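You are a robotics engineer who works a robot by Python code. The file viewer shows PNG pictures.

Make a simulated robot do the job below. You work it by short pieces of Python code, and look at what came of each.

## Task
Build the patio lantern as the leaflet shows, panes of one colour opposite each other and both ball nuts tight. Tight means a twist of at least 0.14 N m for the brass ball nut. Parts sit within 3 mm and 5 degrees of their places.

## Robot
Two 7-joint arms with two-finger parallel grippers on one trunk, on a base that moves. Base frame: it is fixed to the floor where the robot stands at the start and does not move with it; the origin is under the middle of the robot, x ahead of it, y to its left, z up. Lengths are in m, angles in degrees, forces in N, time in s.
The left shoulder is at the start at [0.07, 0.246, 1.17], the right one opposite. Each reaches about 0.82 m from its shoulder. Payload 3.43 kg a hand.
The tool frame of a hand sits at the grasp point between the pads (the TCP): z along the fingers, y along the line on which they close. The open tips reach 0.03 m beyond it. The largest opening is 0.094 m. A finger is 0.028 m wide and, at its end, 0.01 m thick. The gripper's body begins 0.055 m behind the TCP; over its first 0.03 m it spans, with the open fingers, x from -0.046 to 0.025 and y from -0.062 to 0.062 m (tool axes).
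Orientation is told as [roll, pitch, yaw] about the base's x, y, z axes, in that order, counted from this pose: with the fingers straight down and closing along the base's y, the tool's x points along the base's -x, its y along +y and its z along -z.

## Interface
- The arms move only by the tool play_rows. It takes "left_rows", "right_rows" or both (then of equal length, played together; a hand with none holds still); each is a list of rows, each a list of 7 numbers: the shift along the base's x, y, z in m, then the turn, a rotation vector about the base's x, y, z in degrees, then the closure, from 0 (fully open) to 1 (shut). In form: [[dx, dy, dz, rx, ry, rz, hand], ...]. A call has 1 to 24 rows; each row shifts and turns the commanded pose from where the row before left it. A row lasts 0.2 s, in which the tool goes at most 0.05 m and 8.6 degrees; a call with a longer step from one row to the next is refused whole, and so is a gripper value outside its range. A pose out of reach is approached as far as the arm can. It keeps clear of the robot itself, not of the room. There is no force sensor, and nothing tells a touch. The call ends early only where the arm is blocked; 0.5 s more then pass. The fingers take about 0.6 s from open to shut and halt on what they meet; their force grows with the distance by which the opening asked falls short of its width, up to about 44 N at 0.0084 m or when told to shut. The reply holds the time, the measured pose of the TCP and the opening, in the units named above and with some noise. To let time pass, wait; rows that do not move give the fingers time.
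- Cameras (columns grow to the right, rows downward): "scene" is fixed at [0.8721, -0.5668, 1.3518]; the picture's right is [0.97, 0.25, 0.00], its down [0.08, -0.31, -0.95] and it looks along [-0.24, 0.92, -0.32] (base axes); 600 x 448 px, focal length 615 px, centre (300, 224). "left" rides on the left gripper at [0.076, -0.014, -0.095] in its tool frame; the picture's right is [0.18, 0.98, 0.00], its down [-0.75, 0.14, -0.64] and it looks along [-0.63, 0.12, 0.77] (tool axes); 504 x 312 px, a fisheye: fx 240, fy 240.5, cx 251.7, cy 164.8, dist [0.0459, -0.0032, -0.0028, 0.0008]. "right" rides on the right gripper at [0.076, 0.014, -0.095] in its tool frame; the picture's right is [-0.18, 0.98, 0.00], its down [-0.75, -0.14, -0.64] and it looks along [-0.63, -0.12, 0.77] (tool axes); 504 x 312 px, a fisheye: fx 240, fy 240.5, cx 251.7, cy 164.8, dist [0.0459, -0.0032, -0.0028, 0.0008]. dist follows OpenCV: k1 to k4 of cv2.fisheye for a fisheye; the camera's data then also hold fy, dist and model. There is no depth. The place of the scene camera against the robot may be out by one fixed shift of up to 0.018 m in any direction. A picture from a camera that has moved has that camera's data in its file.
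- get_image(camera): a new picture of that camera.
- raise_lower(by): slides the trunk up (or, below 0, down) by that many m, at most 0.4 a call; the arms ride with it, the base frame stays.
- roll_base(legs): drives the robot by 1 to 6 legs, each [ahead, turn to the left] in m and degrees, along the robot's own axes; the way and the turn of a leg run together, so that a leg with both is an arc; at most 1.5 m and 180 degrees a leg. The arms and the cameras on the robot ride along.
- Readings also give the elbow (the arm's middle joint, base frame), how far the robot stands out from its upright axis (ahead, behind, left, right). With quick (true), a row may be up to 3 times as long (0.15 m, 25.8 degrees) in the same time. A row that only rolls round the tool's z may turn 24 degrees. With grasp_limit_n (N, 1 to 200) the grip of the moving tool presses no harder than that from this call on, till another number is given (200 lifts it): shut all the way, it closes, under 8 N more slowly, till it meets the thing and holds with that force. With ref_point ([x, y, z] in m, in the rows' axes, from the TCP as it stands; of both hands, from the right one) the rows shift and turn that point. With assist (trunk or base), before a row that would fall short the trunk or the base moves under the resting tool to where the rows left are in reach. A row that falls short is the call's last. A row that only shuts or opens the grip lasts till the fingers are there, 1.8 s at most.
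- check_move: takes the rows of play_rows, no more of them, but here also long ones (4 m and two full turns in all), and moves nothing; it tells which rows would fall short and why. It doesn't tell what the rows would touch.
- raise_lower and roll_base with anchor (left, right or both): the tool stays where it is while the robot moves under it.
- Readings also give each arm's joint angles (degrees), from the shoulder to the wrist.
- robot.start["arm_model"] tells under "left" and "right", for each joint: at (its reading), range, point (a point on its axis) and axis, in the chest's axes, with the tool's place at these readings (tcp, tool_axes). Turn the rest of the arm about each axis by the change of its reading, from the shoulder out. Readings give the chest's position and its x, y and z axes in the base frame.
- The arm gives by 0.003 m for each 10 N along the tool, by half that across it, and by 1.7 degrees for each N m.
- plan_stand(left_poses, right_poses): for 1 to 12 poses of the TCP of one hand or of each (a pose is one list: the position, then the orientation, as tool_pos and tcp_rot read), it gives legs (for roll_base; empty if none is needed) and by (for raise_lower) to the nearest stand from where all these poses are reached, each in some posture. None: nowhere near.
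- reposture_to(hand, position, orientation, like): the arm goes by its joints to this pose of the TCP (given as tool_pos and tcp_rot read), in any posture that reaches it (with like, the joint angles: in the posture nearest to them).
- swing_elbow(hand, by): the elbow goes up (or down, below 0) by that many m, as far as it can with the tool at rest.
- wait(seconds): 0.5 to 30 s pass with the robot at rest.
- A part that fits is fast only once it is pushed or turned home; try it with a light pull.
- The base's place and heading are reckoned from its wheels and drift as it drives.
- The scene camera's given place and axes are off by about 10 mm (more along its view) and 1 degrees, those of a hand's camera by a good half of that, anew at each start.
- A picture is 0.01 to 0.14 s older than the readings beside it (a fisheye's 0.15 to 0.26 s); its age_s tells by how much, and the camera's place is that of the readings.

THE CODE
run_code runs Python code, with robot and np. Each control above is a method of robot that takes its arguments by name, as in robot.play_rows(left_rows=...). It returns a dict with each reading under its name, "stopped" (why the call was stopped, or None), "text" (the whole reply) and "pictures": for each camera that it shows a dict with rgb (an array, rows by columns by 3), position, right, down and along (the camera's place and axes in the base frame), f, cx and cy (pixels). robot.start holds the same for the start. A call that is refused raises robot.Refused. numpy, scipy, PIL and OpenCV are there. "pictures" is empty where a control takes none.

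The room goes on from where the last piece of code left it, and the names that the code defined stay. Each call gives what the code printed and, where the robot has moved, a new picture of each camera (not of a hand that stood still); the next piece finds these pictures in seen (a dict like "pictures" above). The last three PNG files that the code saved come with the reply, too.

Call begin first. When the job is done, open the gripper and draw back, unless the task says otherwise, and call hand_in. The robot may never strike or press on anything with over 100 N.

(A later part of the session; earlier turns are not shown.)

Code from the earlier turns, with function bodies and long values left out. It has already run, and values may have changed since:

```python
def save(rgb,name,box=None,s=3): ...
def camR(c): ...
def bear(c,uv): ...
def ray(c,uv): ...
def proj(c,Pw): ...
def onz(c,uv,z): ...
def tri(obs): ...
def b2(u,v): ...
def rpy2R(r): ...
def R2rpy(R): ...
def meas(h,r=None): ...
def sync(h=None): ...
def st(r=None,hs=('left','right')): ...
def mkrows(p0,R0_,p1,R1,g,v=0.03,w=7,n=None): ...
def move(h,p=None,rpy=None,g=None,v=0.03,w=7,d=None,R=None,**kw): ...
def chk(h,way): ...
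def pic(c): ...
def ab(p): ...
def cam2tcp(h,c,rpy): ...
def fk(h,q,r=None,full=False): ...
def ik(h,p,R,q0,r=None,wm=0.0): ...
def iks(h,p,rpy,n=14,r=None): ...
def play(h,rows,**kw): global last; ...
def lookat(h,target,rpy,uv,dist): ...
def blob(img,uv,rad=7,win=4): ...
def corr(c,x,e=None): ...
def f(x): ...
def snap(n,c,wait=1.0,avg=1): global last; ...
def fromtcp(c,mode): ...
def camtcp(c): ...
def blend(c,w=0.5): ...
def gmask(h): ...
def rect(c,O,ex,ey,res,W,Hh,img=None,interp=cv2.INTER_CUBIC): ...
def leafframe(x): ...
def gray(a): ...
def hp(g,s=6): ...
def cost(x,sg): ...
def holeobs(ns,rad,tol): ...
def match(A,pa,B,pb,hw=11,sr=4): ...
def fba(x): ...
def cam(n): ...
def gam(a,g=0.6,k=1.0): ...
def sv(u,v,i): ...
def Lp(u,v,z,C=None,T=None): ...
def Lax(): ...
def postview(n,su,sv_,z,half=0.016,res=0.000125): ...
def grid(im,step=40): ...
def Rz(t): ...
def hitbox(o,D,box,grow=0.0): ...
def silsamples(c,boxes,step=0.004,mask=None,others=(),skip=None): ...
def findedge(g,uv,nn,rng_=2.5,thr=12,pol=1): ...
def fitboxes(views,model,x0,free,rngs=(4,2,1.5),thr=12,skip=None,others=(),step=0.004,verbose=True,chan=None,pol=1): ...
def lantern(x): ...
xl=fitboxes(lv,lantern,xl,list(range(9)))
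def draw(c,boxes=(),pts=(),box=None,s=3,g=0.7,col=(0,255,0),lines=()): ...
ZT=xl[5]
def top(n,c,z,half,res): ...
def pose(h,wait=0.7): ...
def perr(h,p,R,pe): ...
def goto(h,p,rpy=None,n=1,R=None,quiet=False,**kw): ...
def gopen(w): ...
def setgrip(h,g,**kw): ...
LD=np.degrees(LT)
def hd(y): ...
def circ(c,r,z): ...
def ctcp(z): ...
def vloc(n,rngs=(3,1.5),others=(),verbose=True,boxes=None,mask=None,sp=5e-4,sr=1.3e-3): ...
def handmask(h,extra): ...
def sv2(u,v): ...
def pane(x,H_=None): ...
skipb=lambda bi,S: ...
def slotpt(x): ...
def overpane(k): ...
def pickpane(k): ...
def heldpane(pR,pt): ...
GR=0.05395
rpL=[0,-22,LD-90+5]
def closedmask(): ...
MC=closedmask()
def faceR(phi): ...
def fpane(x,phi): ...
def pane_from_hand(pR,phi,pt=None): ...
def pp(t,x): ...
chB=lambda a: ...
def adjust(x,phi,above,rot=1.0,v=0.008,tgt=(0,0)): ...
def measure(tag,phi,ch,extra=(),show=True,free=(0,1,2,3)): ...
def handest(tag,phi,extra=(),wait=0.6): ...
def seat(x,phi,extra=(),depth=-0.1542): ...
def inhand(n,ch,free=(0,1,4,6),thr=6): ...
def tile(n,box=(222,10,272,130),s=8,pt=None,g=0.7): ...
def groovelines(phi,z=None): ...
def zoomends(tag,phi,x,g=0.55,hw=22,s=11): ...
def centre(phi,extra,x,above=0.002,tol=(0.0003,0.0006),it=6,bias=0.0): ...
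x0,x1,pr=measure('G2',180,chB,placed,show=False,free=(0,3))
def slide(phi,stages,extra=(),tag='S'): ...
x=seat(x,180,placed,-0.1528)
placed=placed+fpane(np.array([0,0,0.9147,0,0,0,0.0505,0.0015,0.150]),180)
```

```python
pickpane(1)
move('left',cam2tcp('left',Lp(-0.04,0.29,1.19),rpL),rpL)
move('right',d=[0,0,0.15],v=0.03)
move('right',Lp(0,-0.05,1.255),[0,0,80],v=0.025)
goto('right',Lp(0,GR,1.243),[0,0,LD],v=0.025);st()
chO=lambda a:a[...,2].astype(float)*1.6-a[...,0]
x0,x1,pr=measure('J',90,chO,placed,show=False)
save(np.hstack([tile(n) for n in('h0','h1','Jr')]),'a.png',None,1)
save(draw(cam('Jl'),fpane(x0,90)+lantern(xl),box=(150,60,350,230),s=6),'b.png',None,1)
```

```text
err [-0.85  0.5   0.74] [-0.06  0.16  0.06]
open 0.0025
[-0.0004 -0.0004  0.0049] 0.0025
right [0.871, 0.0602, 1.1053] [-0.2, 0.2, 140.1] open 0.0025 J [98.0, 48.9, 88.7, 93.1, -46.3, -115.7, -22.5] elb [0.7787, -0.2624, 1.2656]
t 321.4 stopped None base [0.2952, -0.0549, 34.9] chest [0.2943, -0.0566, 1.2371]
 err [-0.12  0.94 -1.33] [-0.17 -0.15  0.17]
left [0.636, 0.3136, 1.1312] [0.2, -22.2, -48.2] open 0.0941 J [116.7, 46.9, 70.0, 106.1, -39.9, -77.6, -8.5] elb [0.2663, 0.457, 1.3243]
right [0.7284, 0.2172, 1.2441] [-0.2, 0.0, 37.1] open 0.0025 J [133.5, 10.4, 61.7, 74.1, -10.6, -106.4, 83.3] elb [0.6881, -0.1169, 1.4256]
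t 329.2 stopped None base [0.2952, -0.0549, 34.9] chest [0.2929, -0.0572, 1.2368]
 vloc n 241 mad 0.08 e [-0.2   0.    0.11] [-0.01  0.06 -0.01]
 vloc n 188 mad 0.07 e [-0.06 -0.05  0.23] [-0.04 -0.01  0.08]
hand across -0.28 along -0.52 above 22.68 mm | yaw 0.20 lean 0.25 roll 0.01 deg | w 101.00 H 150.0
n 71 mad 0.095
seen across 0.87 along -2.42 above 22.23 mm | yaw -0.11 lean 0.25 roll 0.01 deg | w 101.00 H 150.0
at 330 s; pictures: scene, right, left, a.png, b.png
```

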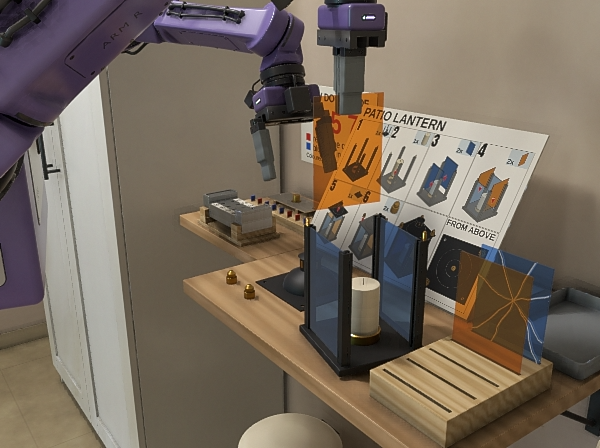

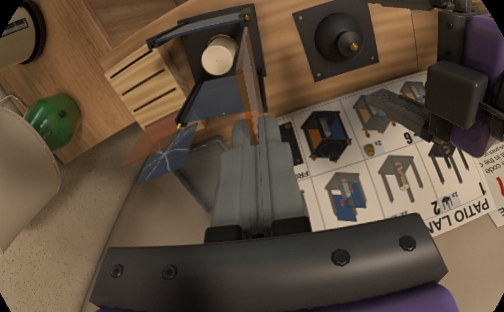

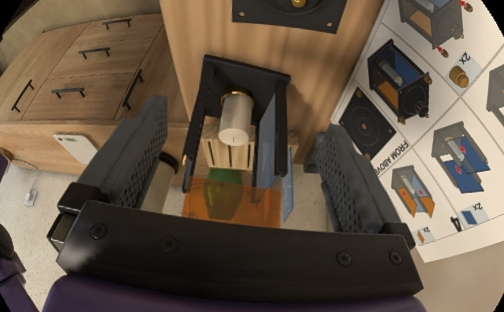

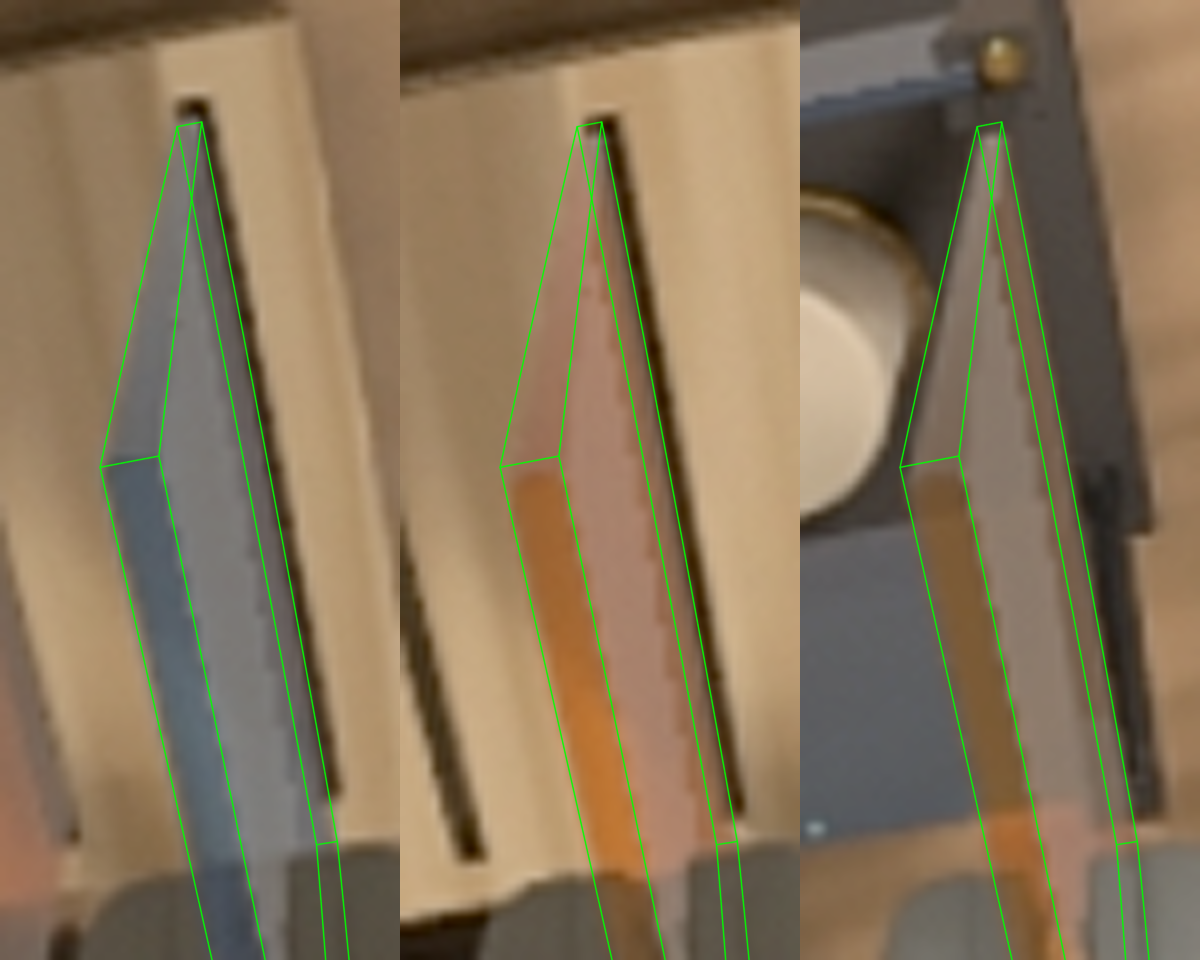

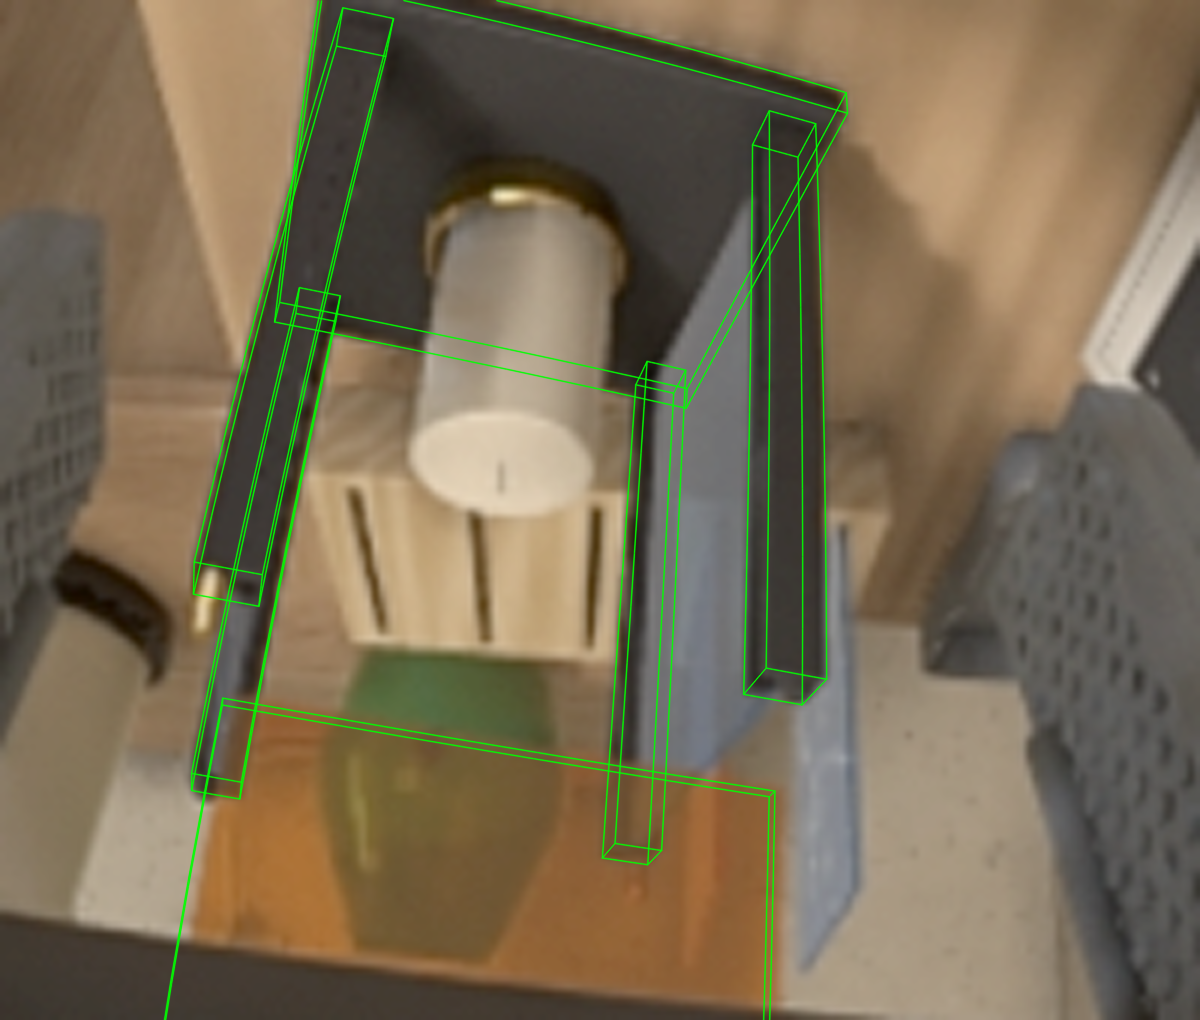

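```python
PT=np.array([-0.0007,0.0004,0.0047,0,0,0.0505,np.radians(-0.38),0.0015])
x=pane_from_hand(pr,90);pp('new',x)
adjust(x,90,0.003,rot=0.8)
x=handest('I',90,placed,0.8)
x=centre(90,placed,x,above=0.003)
x0,x1,pr=measure('K',90,chO,placed,show=False,free=(1,))
zoomends('K',90,x0)
save(draw(cam('Kl'),fpane(x0,90),lines=groovelines(90),box=(170,130,300,230),s=10),'a.png',None,1)
```

```text
new across -0.27 along -2.22 above 22.49 mm | yaw 0.20 lean 0.25 roll -0.37 deg | w 101.00 H 150.0
 vloc n 235 mad 0.09 e [-0.2   0.25 -0.07] [0.01 0.02 0.04]
I across 0.04 along 0.44 above 2.63 mm | yaw -0.35 lean 0.03 roll 0.06 deg | w 101.00 H 150.0
 vloc n 235 mad 0.09 e [-0.11  0.33 -0.11] [0.01 0.03 0.05]
 vloc n 173 mad 0.09 e [-0.11 -0.05  0.27] [-0.02 -0.01  0.08]
hand across 0.04 along 0.34 above 2.68 mm | yaw -0.34 lean 0.03 roll 0.07 deg | w 101.00 H 150.0
n 66 mad 0.25
seen across 0.04 along -0.02 above 2.68 mm | yaw -0.34 lean 0.03 roll 0.07 deg | w 101.00 H 150.0
at 333 s; pictures: scene, right, b.png, a.png
```

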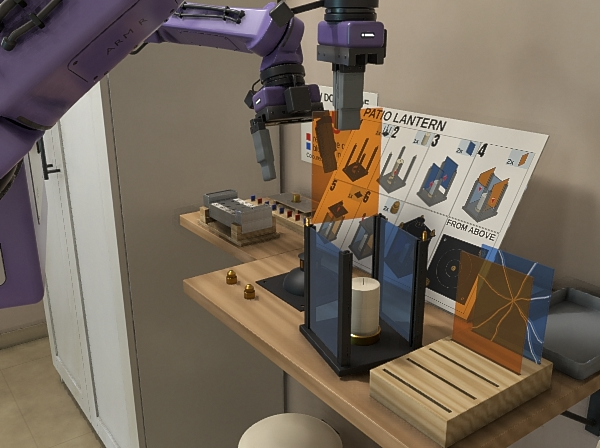

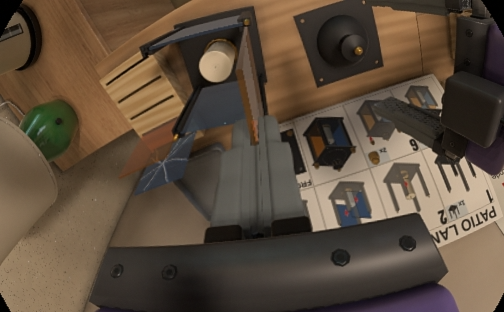

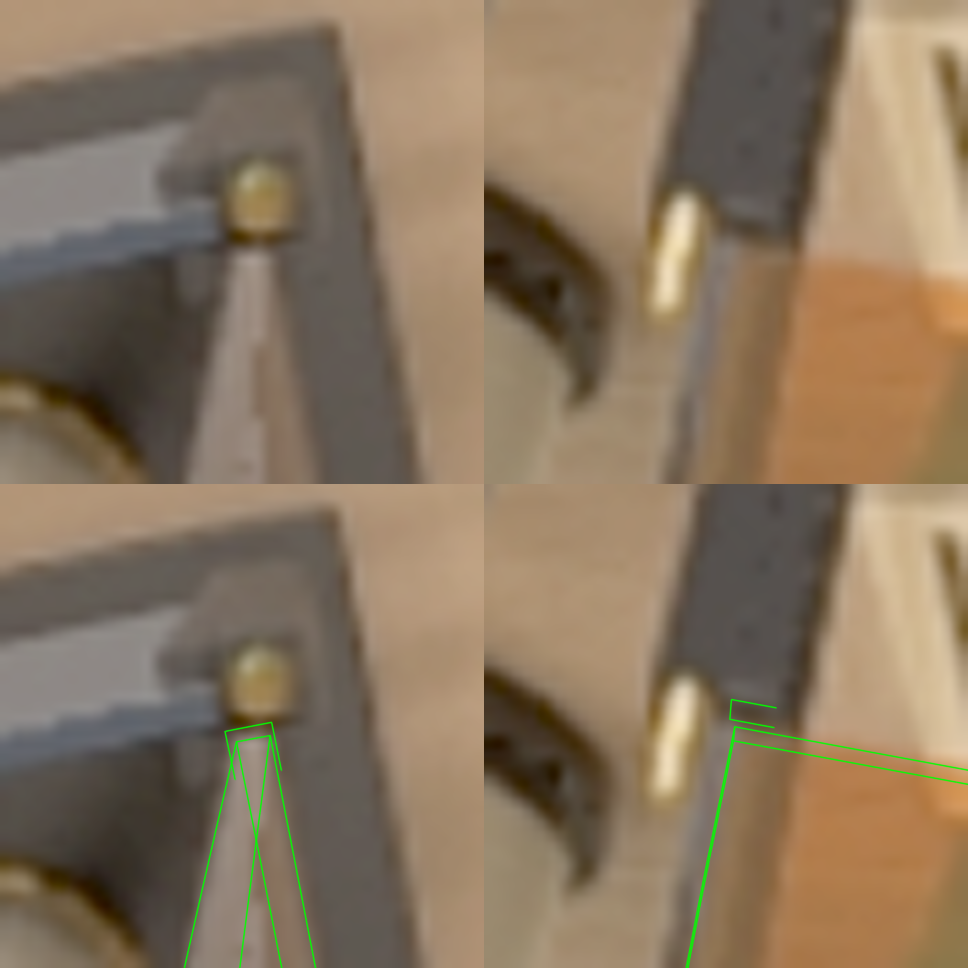

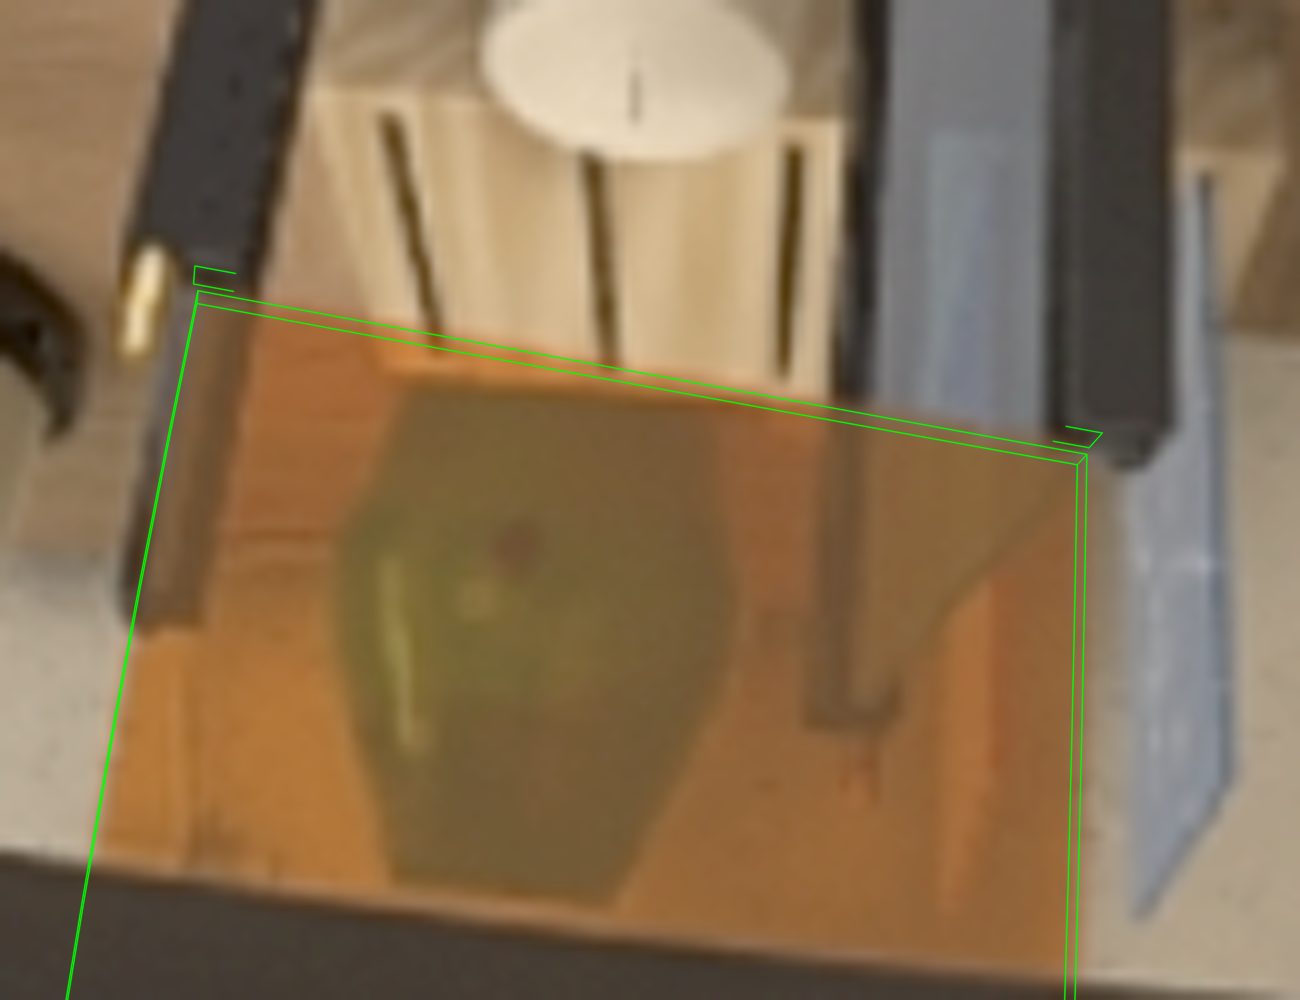

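```python
def trimyaw(phi,extra,x,above,it=3):
    for i in range(it):
        if abs(np.degrees(x[3]))<0.2: break
        y=x.copy();y[:2]=0;y[2]=ZT+above;y[4:6]=0;y[3]=np.sign(x[3])*max(abs(x[3])*0.7,np.radians(0.15))
        adjust(y,phi,above);x=handest('I',phi,extra,0.8)
    return x
x=trimyaw(90,placed,x0,0.003)
x=centre(90,placed,x,above=0.003,tol=(0.0003,0.0008))
if abs(x[0])<0.00035 and abs(np.degrees(x[3]))<0.3:
    move('right',d=[0,0,-0.0075],v=0.0012)
    x0,x1,pr=measure('K2',90,chO,placed,show=False,free=(1,2))
    zoomends('K2',90,x0)
    save(np.hstack([tile(n) for n in('Kr','K2r')]),'a.png',None,1)
```

```text
vloc n 234 mad 0.09 e [-0.13  0.32 -0.12] [0.01 0.02 0.05]
I across 0.04 along 0.33 above 2.68 mm | yaw -0.34 lean 0.03 roll 0.06 deg | w 101.00 H 150.0
 vloc n 235 mad 0.1 e [-0.33 -0.22 -0.13] [-0.02 -0.01  0.01]
I across 0.24 along -0.07 above 3.24 mm | yaw 0.12 lean 0.05 roll 0.15 deg | w 101.00 H 150.0
 vloc n 233 mad 0.09 e [-0.1   0.32 -0.6 ] [-0.02 -0.07  0.07]
 vloc n 170 mad 0.08 e [-0.05 -0.01  0.32] [-0.01 -0.01  0.07]
hand across -0.36 along 0.49 above -4.00 mm | yaw 0.08 lean -0.08 roll 0.06 deg | w 101.00 H 150.0
n 68 mad 0.059
seen across -0.36 along 0.27 above -4.66 mm | yaw 0.08 lean -0.08 roll 0.06 deg | w 101.00 H 150.0
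at 338 s; pictures: scene, right, b.png, a.png
```

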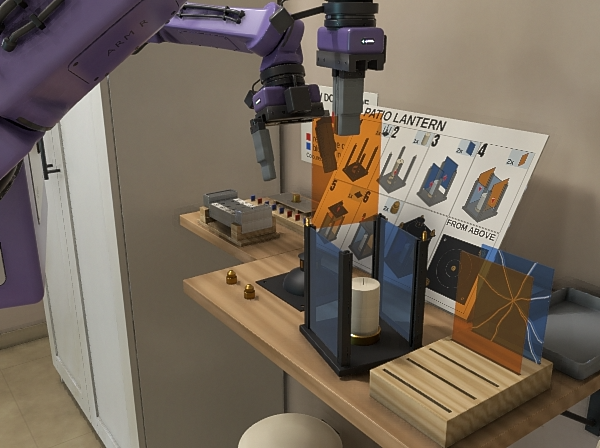

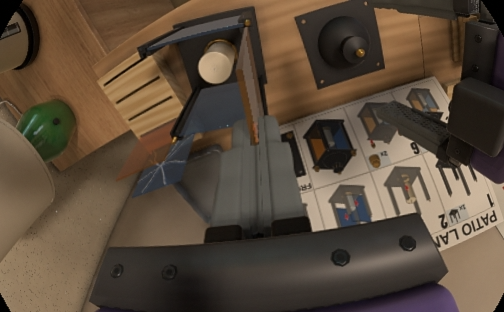

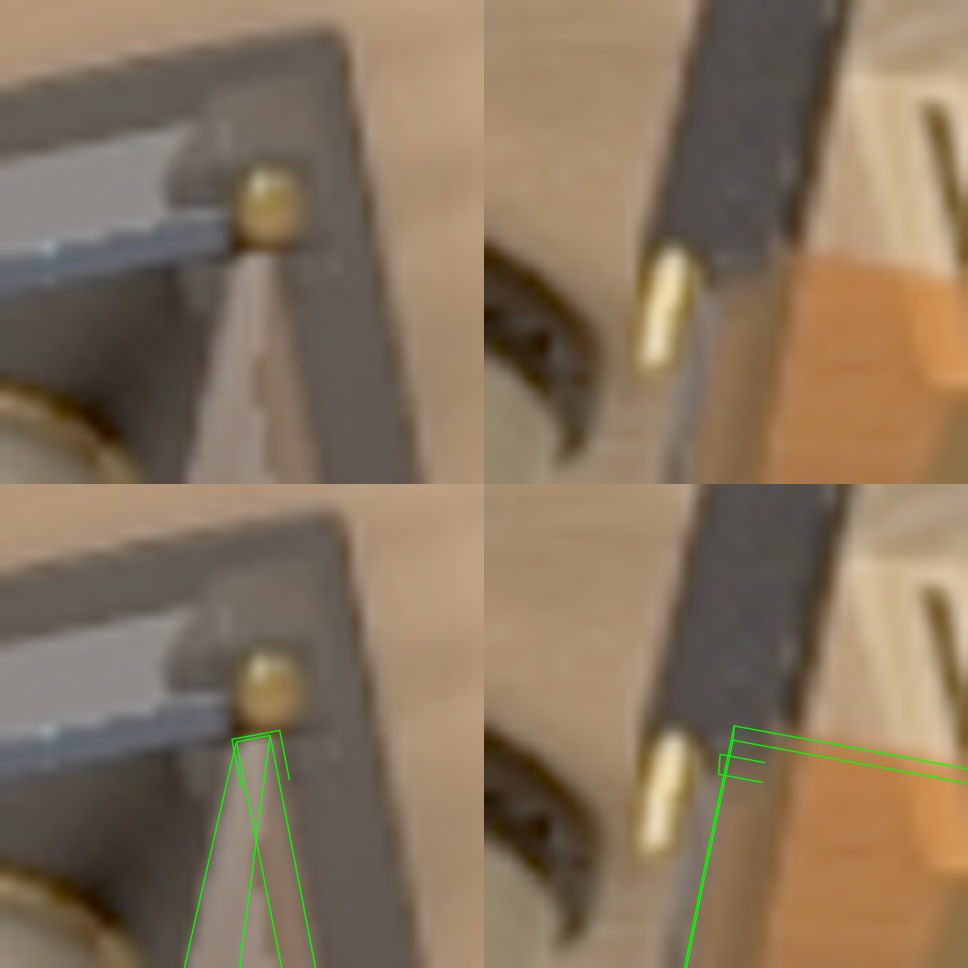

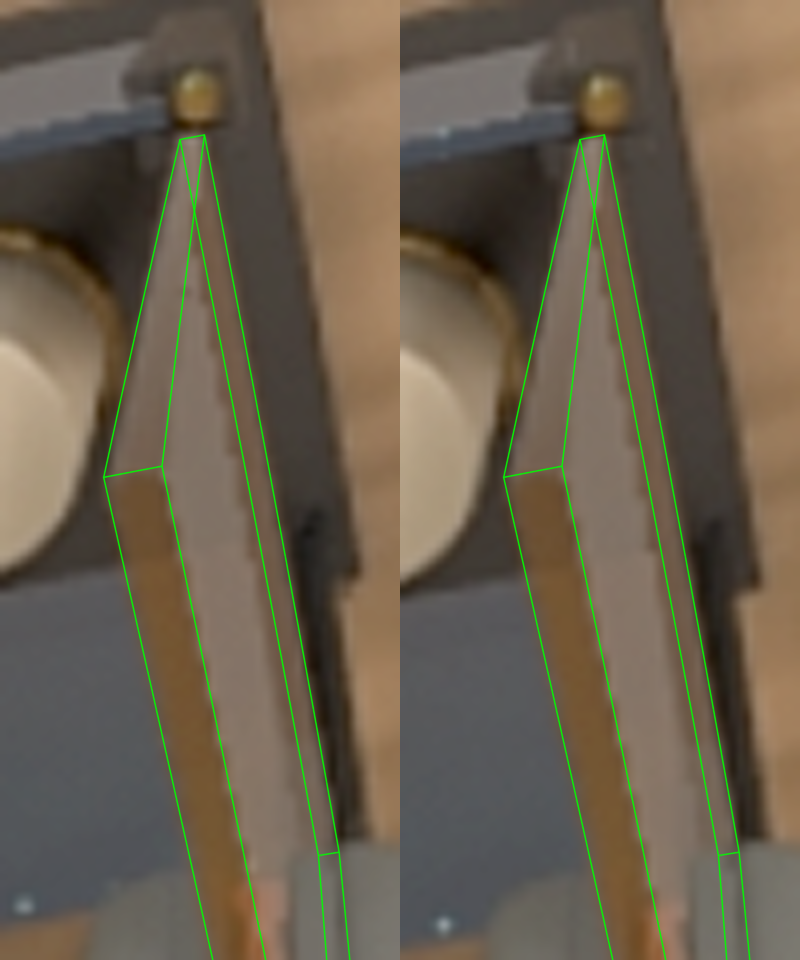

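```python
move('right',d=[0,0,-0.008],v=0.002)
move('left',d=Lax()[1]*0.04+[0,0,0.0])
last=robot.wait(seconds=0.6)
x=slide(90,[-0.035,-0.075,-0.115,-0.146],placed)
c=snap('Dl','left',0);vloc('Dl',others=placed)
save(np.hstack([draw(cam('Se'),fpane(x,90),box=(170,0,350,250),s=4),draw(cam('Dl'),fpane(x,90),box=(150,0,330,250),s=4)]),'a.png',None,1)
```

```text
vloc n 232 mad 0.09 e [-0.47 -0.32  0.33] [-0.03 -0.06 -0.04]
S0 across -0.42 along 0.52 above -12.99 mm | yaw 0.13 lean -0.08 roll 0.03 deg | w 101.00 H 150.0
 vloc n 224 mad 0.09 e [-0.32  0.2   0.15] [ 0.01 -0.04  0.05]
S1 across 0.12 along 0.38 above -34.67 mm | yaw 0.19 lean -0.01 roll 0.11 deg | w 101.00 H 150.0
 vloc n 213 mad 0.08 e [ 0.42  0.14 -0.04] [-0.   -0.03 -0.  ]
S2 across -0.24 along 0.14 above -75.12 mm | yaw 0.18 lean 0.03 roll 0.08 deg | w 101.00 H 150.0
 vloc n 203 mad 0.08 e [-0.05  0.73 -0.07] [-0.02 -0.04  0.1 ]
S3 across -0.36 along 0.13 above -115.09 mm | yaw 0.21 lean 0.05 roll 0.17 deg | w 101.00 H 150.0
 vloc n 201 mad 0.08 e [-0.38  0.2   0.11] [-0.03 -0.07  0.06]
Se across 0.45 along 0.21 above -145.88 mm | yaw 0.19 lean 0.09 roll 0.11 deg | w 101.00 H 150.0
 vloc n 204 mad 0.11 e [ 1.09 -0.45  0.16] [-0.04 -0.    0.11]
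at 349 s; pictures: scene, right, left, a.png
```

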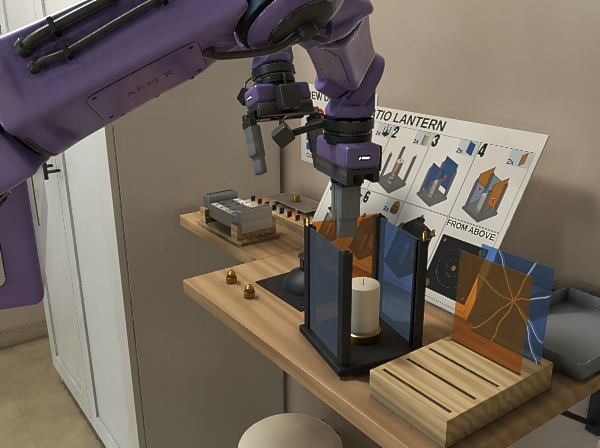

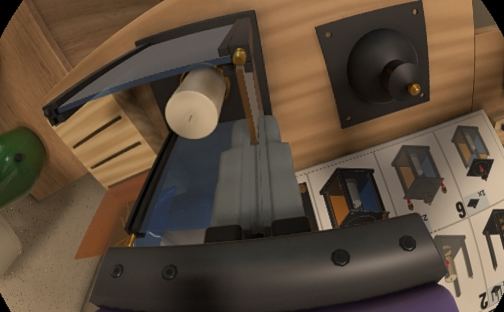

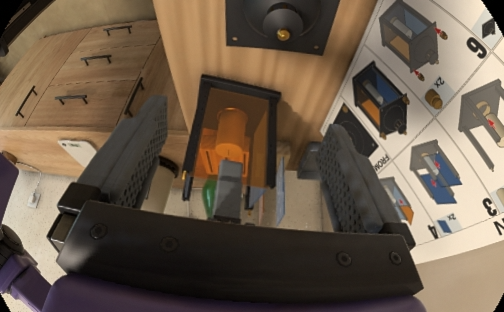

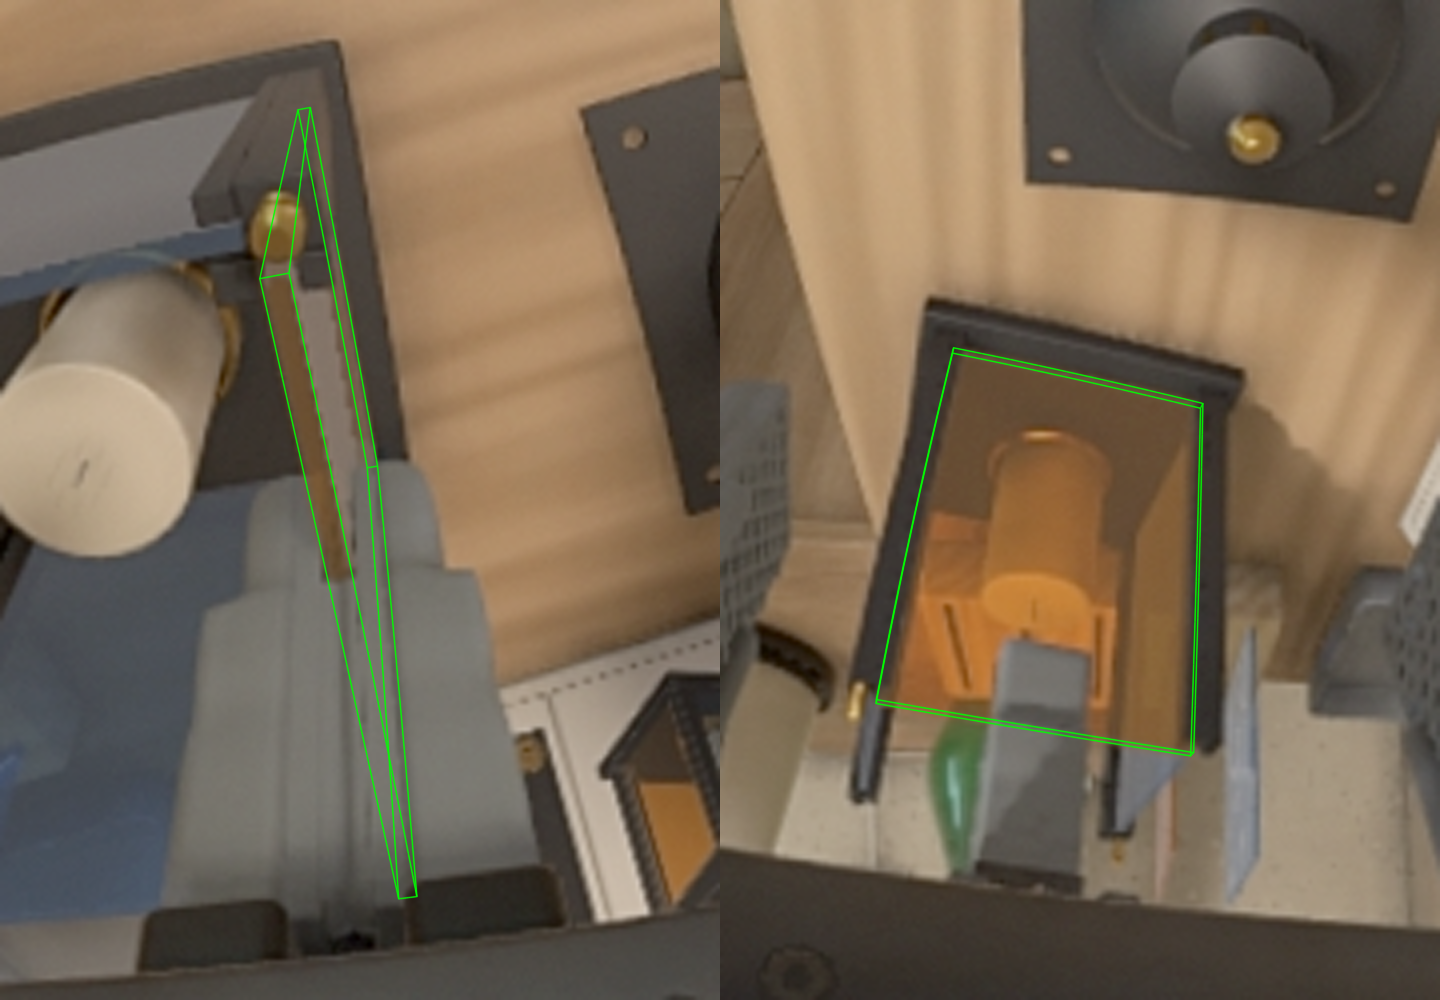

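```python
x=seat(x,90,placed,-0.1528)
placed=placed+fpane(np.array([0,0,0.9147,0,0,0,0.0505,0.0015,0.150]),90)
c=snap('E','right');vloc('E',mask=MC,others=placed);c=snap('El','left',0);vloc('El',others=placed)
save(np.hstack([draw(cam('E'),placed[2:],box=(120,0,300,250),s=4),draw(cam('El'),placed[2:],box=(150,0,330,250),s=4)]),'b.png',None,1)
move('right',Lp(0.03,-0.07,1.16),[0,0,90])
overpane(3)
```

```text
vloc n 198 mad 0.07 e [-0.06  0.39  0.2 ] [-0.12  0.05  0.05]
Sf across 0.19 along -0.11 above -151.58 mm | yaw 0.26 lean -0.02 roll -0.15 deg | w 101.00 H 150.0
open 0.0207
 vloc n 217 mad 0.1 e [-0.1   0.26 -0.86] [-0.03  0.01  0.01]
 vloc n 177 mad 0.12 e [ 1.2  -0.19  0.09] [-0.06 -0.01  0.1 ]
 err [-0.32 -1.72  0.62] [ 0.04  0.13 -0.04]
right [0.9219, 0.1237, 1.0997] [0.0, -0.1, 140.0] open 0.0236 J [100.0, 32.3, 82.1, 67.5, -45.3, -110.7, -34.6] elb [0.7767, -0.1811, 1.2815]
t 361.8 stopped None base [0.2952, -0.0549, 34.9] chest [0.2936, -0.0565, 1.24]
off [0.0006 0.0008 0.041 ] [  0.0251  -0.1078 139.95  ]
at 362 s; pictures: scene, right, b.png, a.png
```

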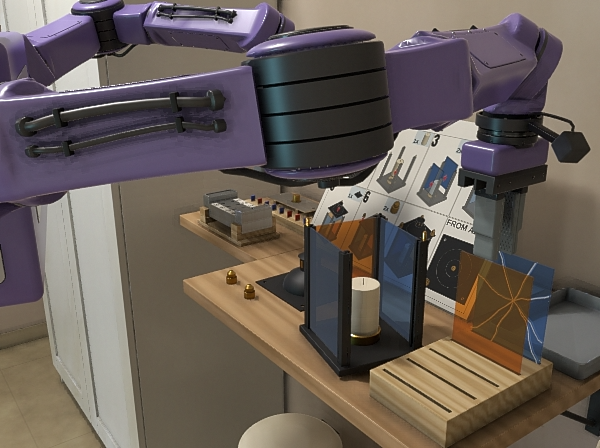

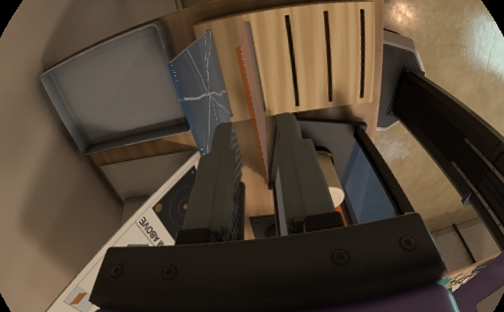

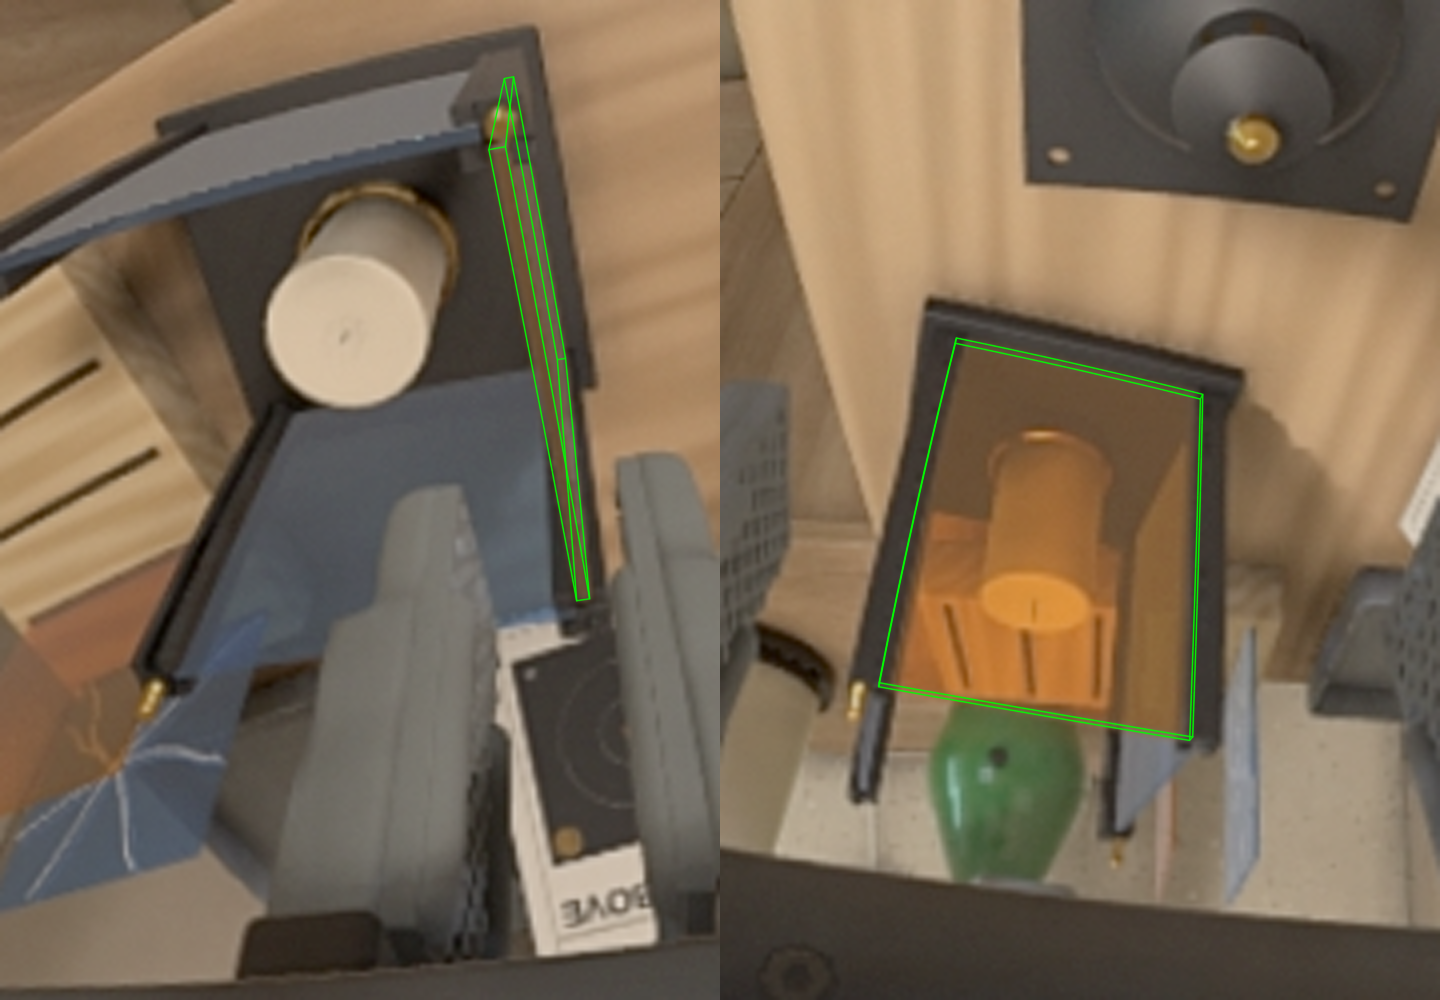

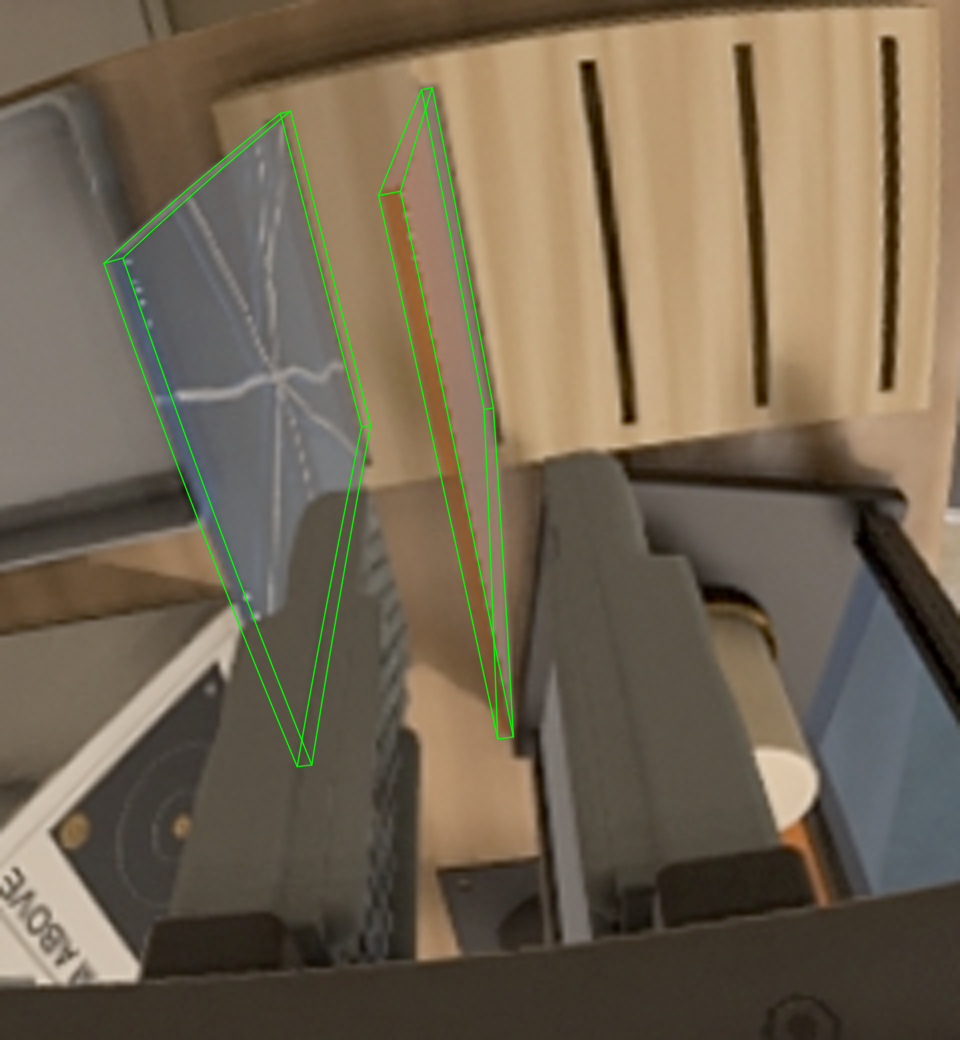

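```python
pickpane(3)
move('right',d=[0,0,0.15],v=0.03)
move('right',Lp(0.03,-0.10,1.255),[0,0,80],v=0.025)
goto('right',Lp(0,-GR,1.243),[0,0,LD],v=0.025)
move('left',cam2tcp('left',Lp(-0.03,0.23,1.19),rpL),rpL);st()
PT=np.array([0,0.0004,0.0045,0,0,0.0505,0,0.0015])
x0,x1,pr=measure('M',270,chO,placed,show=False,free=(1,2))
save(np.hstack([tile(n) for n in('h0','h1','h3','Mr')]),'a.png',None,1)
save(draw(cam('Ml'),fpane(x0,270)+lantern(xl),box=(150,60,350,230),s=6),'b.png',None,1)
```

```text
err [0.26 1.54 0.78] [ 0.09  0.04 -0.12]
open 0.0025
[ 0.0011 -0.0011  0.0042] 0.0025
right [0.9216, 0.1234, 1.105] [-0.2, 0.3, 140.0] open 0.0027 J [102.2, 32.3, 80.1, 67.9, -43.8, -110.6, -34.6] elb [0.7763, -0.1813, 1.2855]
t 370.0 stopped None base [0.2952, -0.0549, 34.9] chest [0.2937, -0.0562, 1.2351]
 err [ 0.42  1.31 -1.53] [-0.37  0.09  0.25]
left [0.6789, 0.2703, 1.1316] [0.1, -22.2, -48.1] open 0.0941 J [114.9, 35.8, 71.4, 100.0, -40.6, -74.4, -5.2] elb [0.3187, 0.4372, 1.3372]
right [0.791, 0.1309, 1.2441] [0.1, 0.1, 36.6] open 0.0027 J [139.6, 25.3, 53.7, 85.2, -12.6, -104.4, 74.8] elb [0.7066, -0.1966, 1.4339]
t 378.3 stopped None base [0.2952, -0.0549, 34.9] chest [0.2916, -0.0562, 1.2392]
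 vloc n 24 mad 0.09 e [-0.96  0.19  0.04] [ 0.01  0.02 -0.01]
 vloc n 191 mad 0.1 e [-0.5  -0.02  0.65] [-0.   -0.08  0.09]
hand across -1.28 along -2.19 above 22.80 mm | yaw -0.23 lean 0.24 roll -0.16 deg | w 101.00 H 150.0
n 82 mad 0.097
seen across -1.28 along -1.45 above 21.51 mm | yaw -0.23 lean 0.24 roll -0.16 deg | w 101.00 H 150.0
at 379 s; pictures: scene, right, left, a.png, b.png
```

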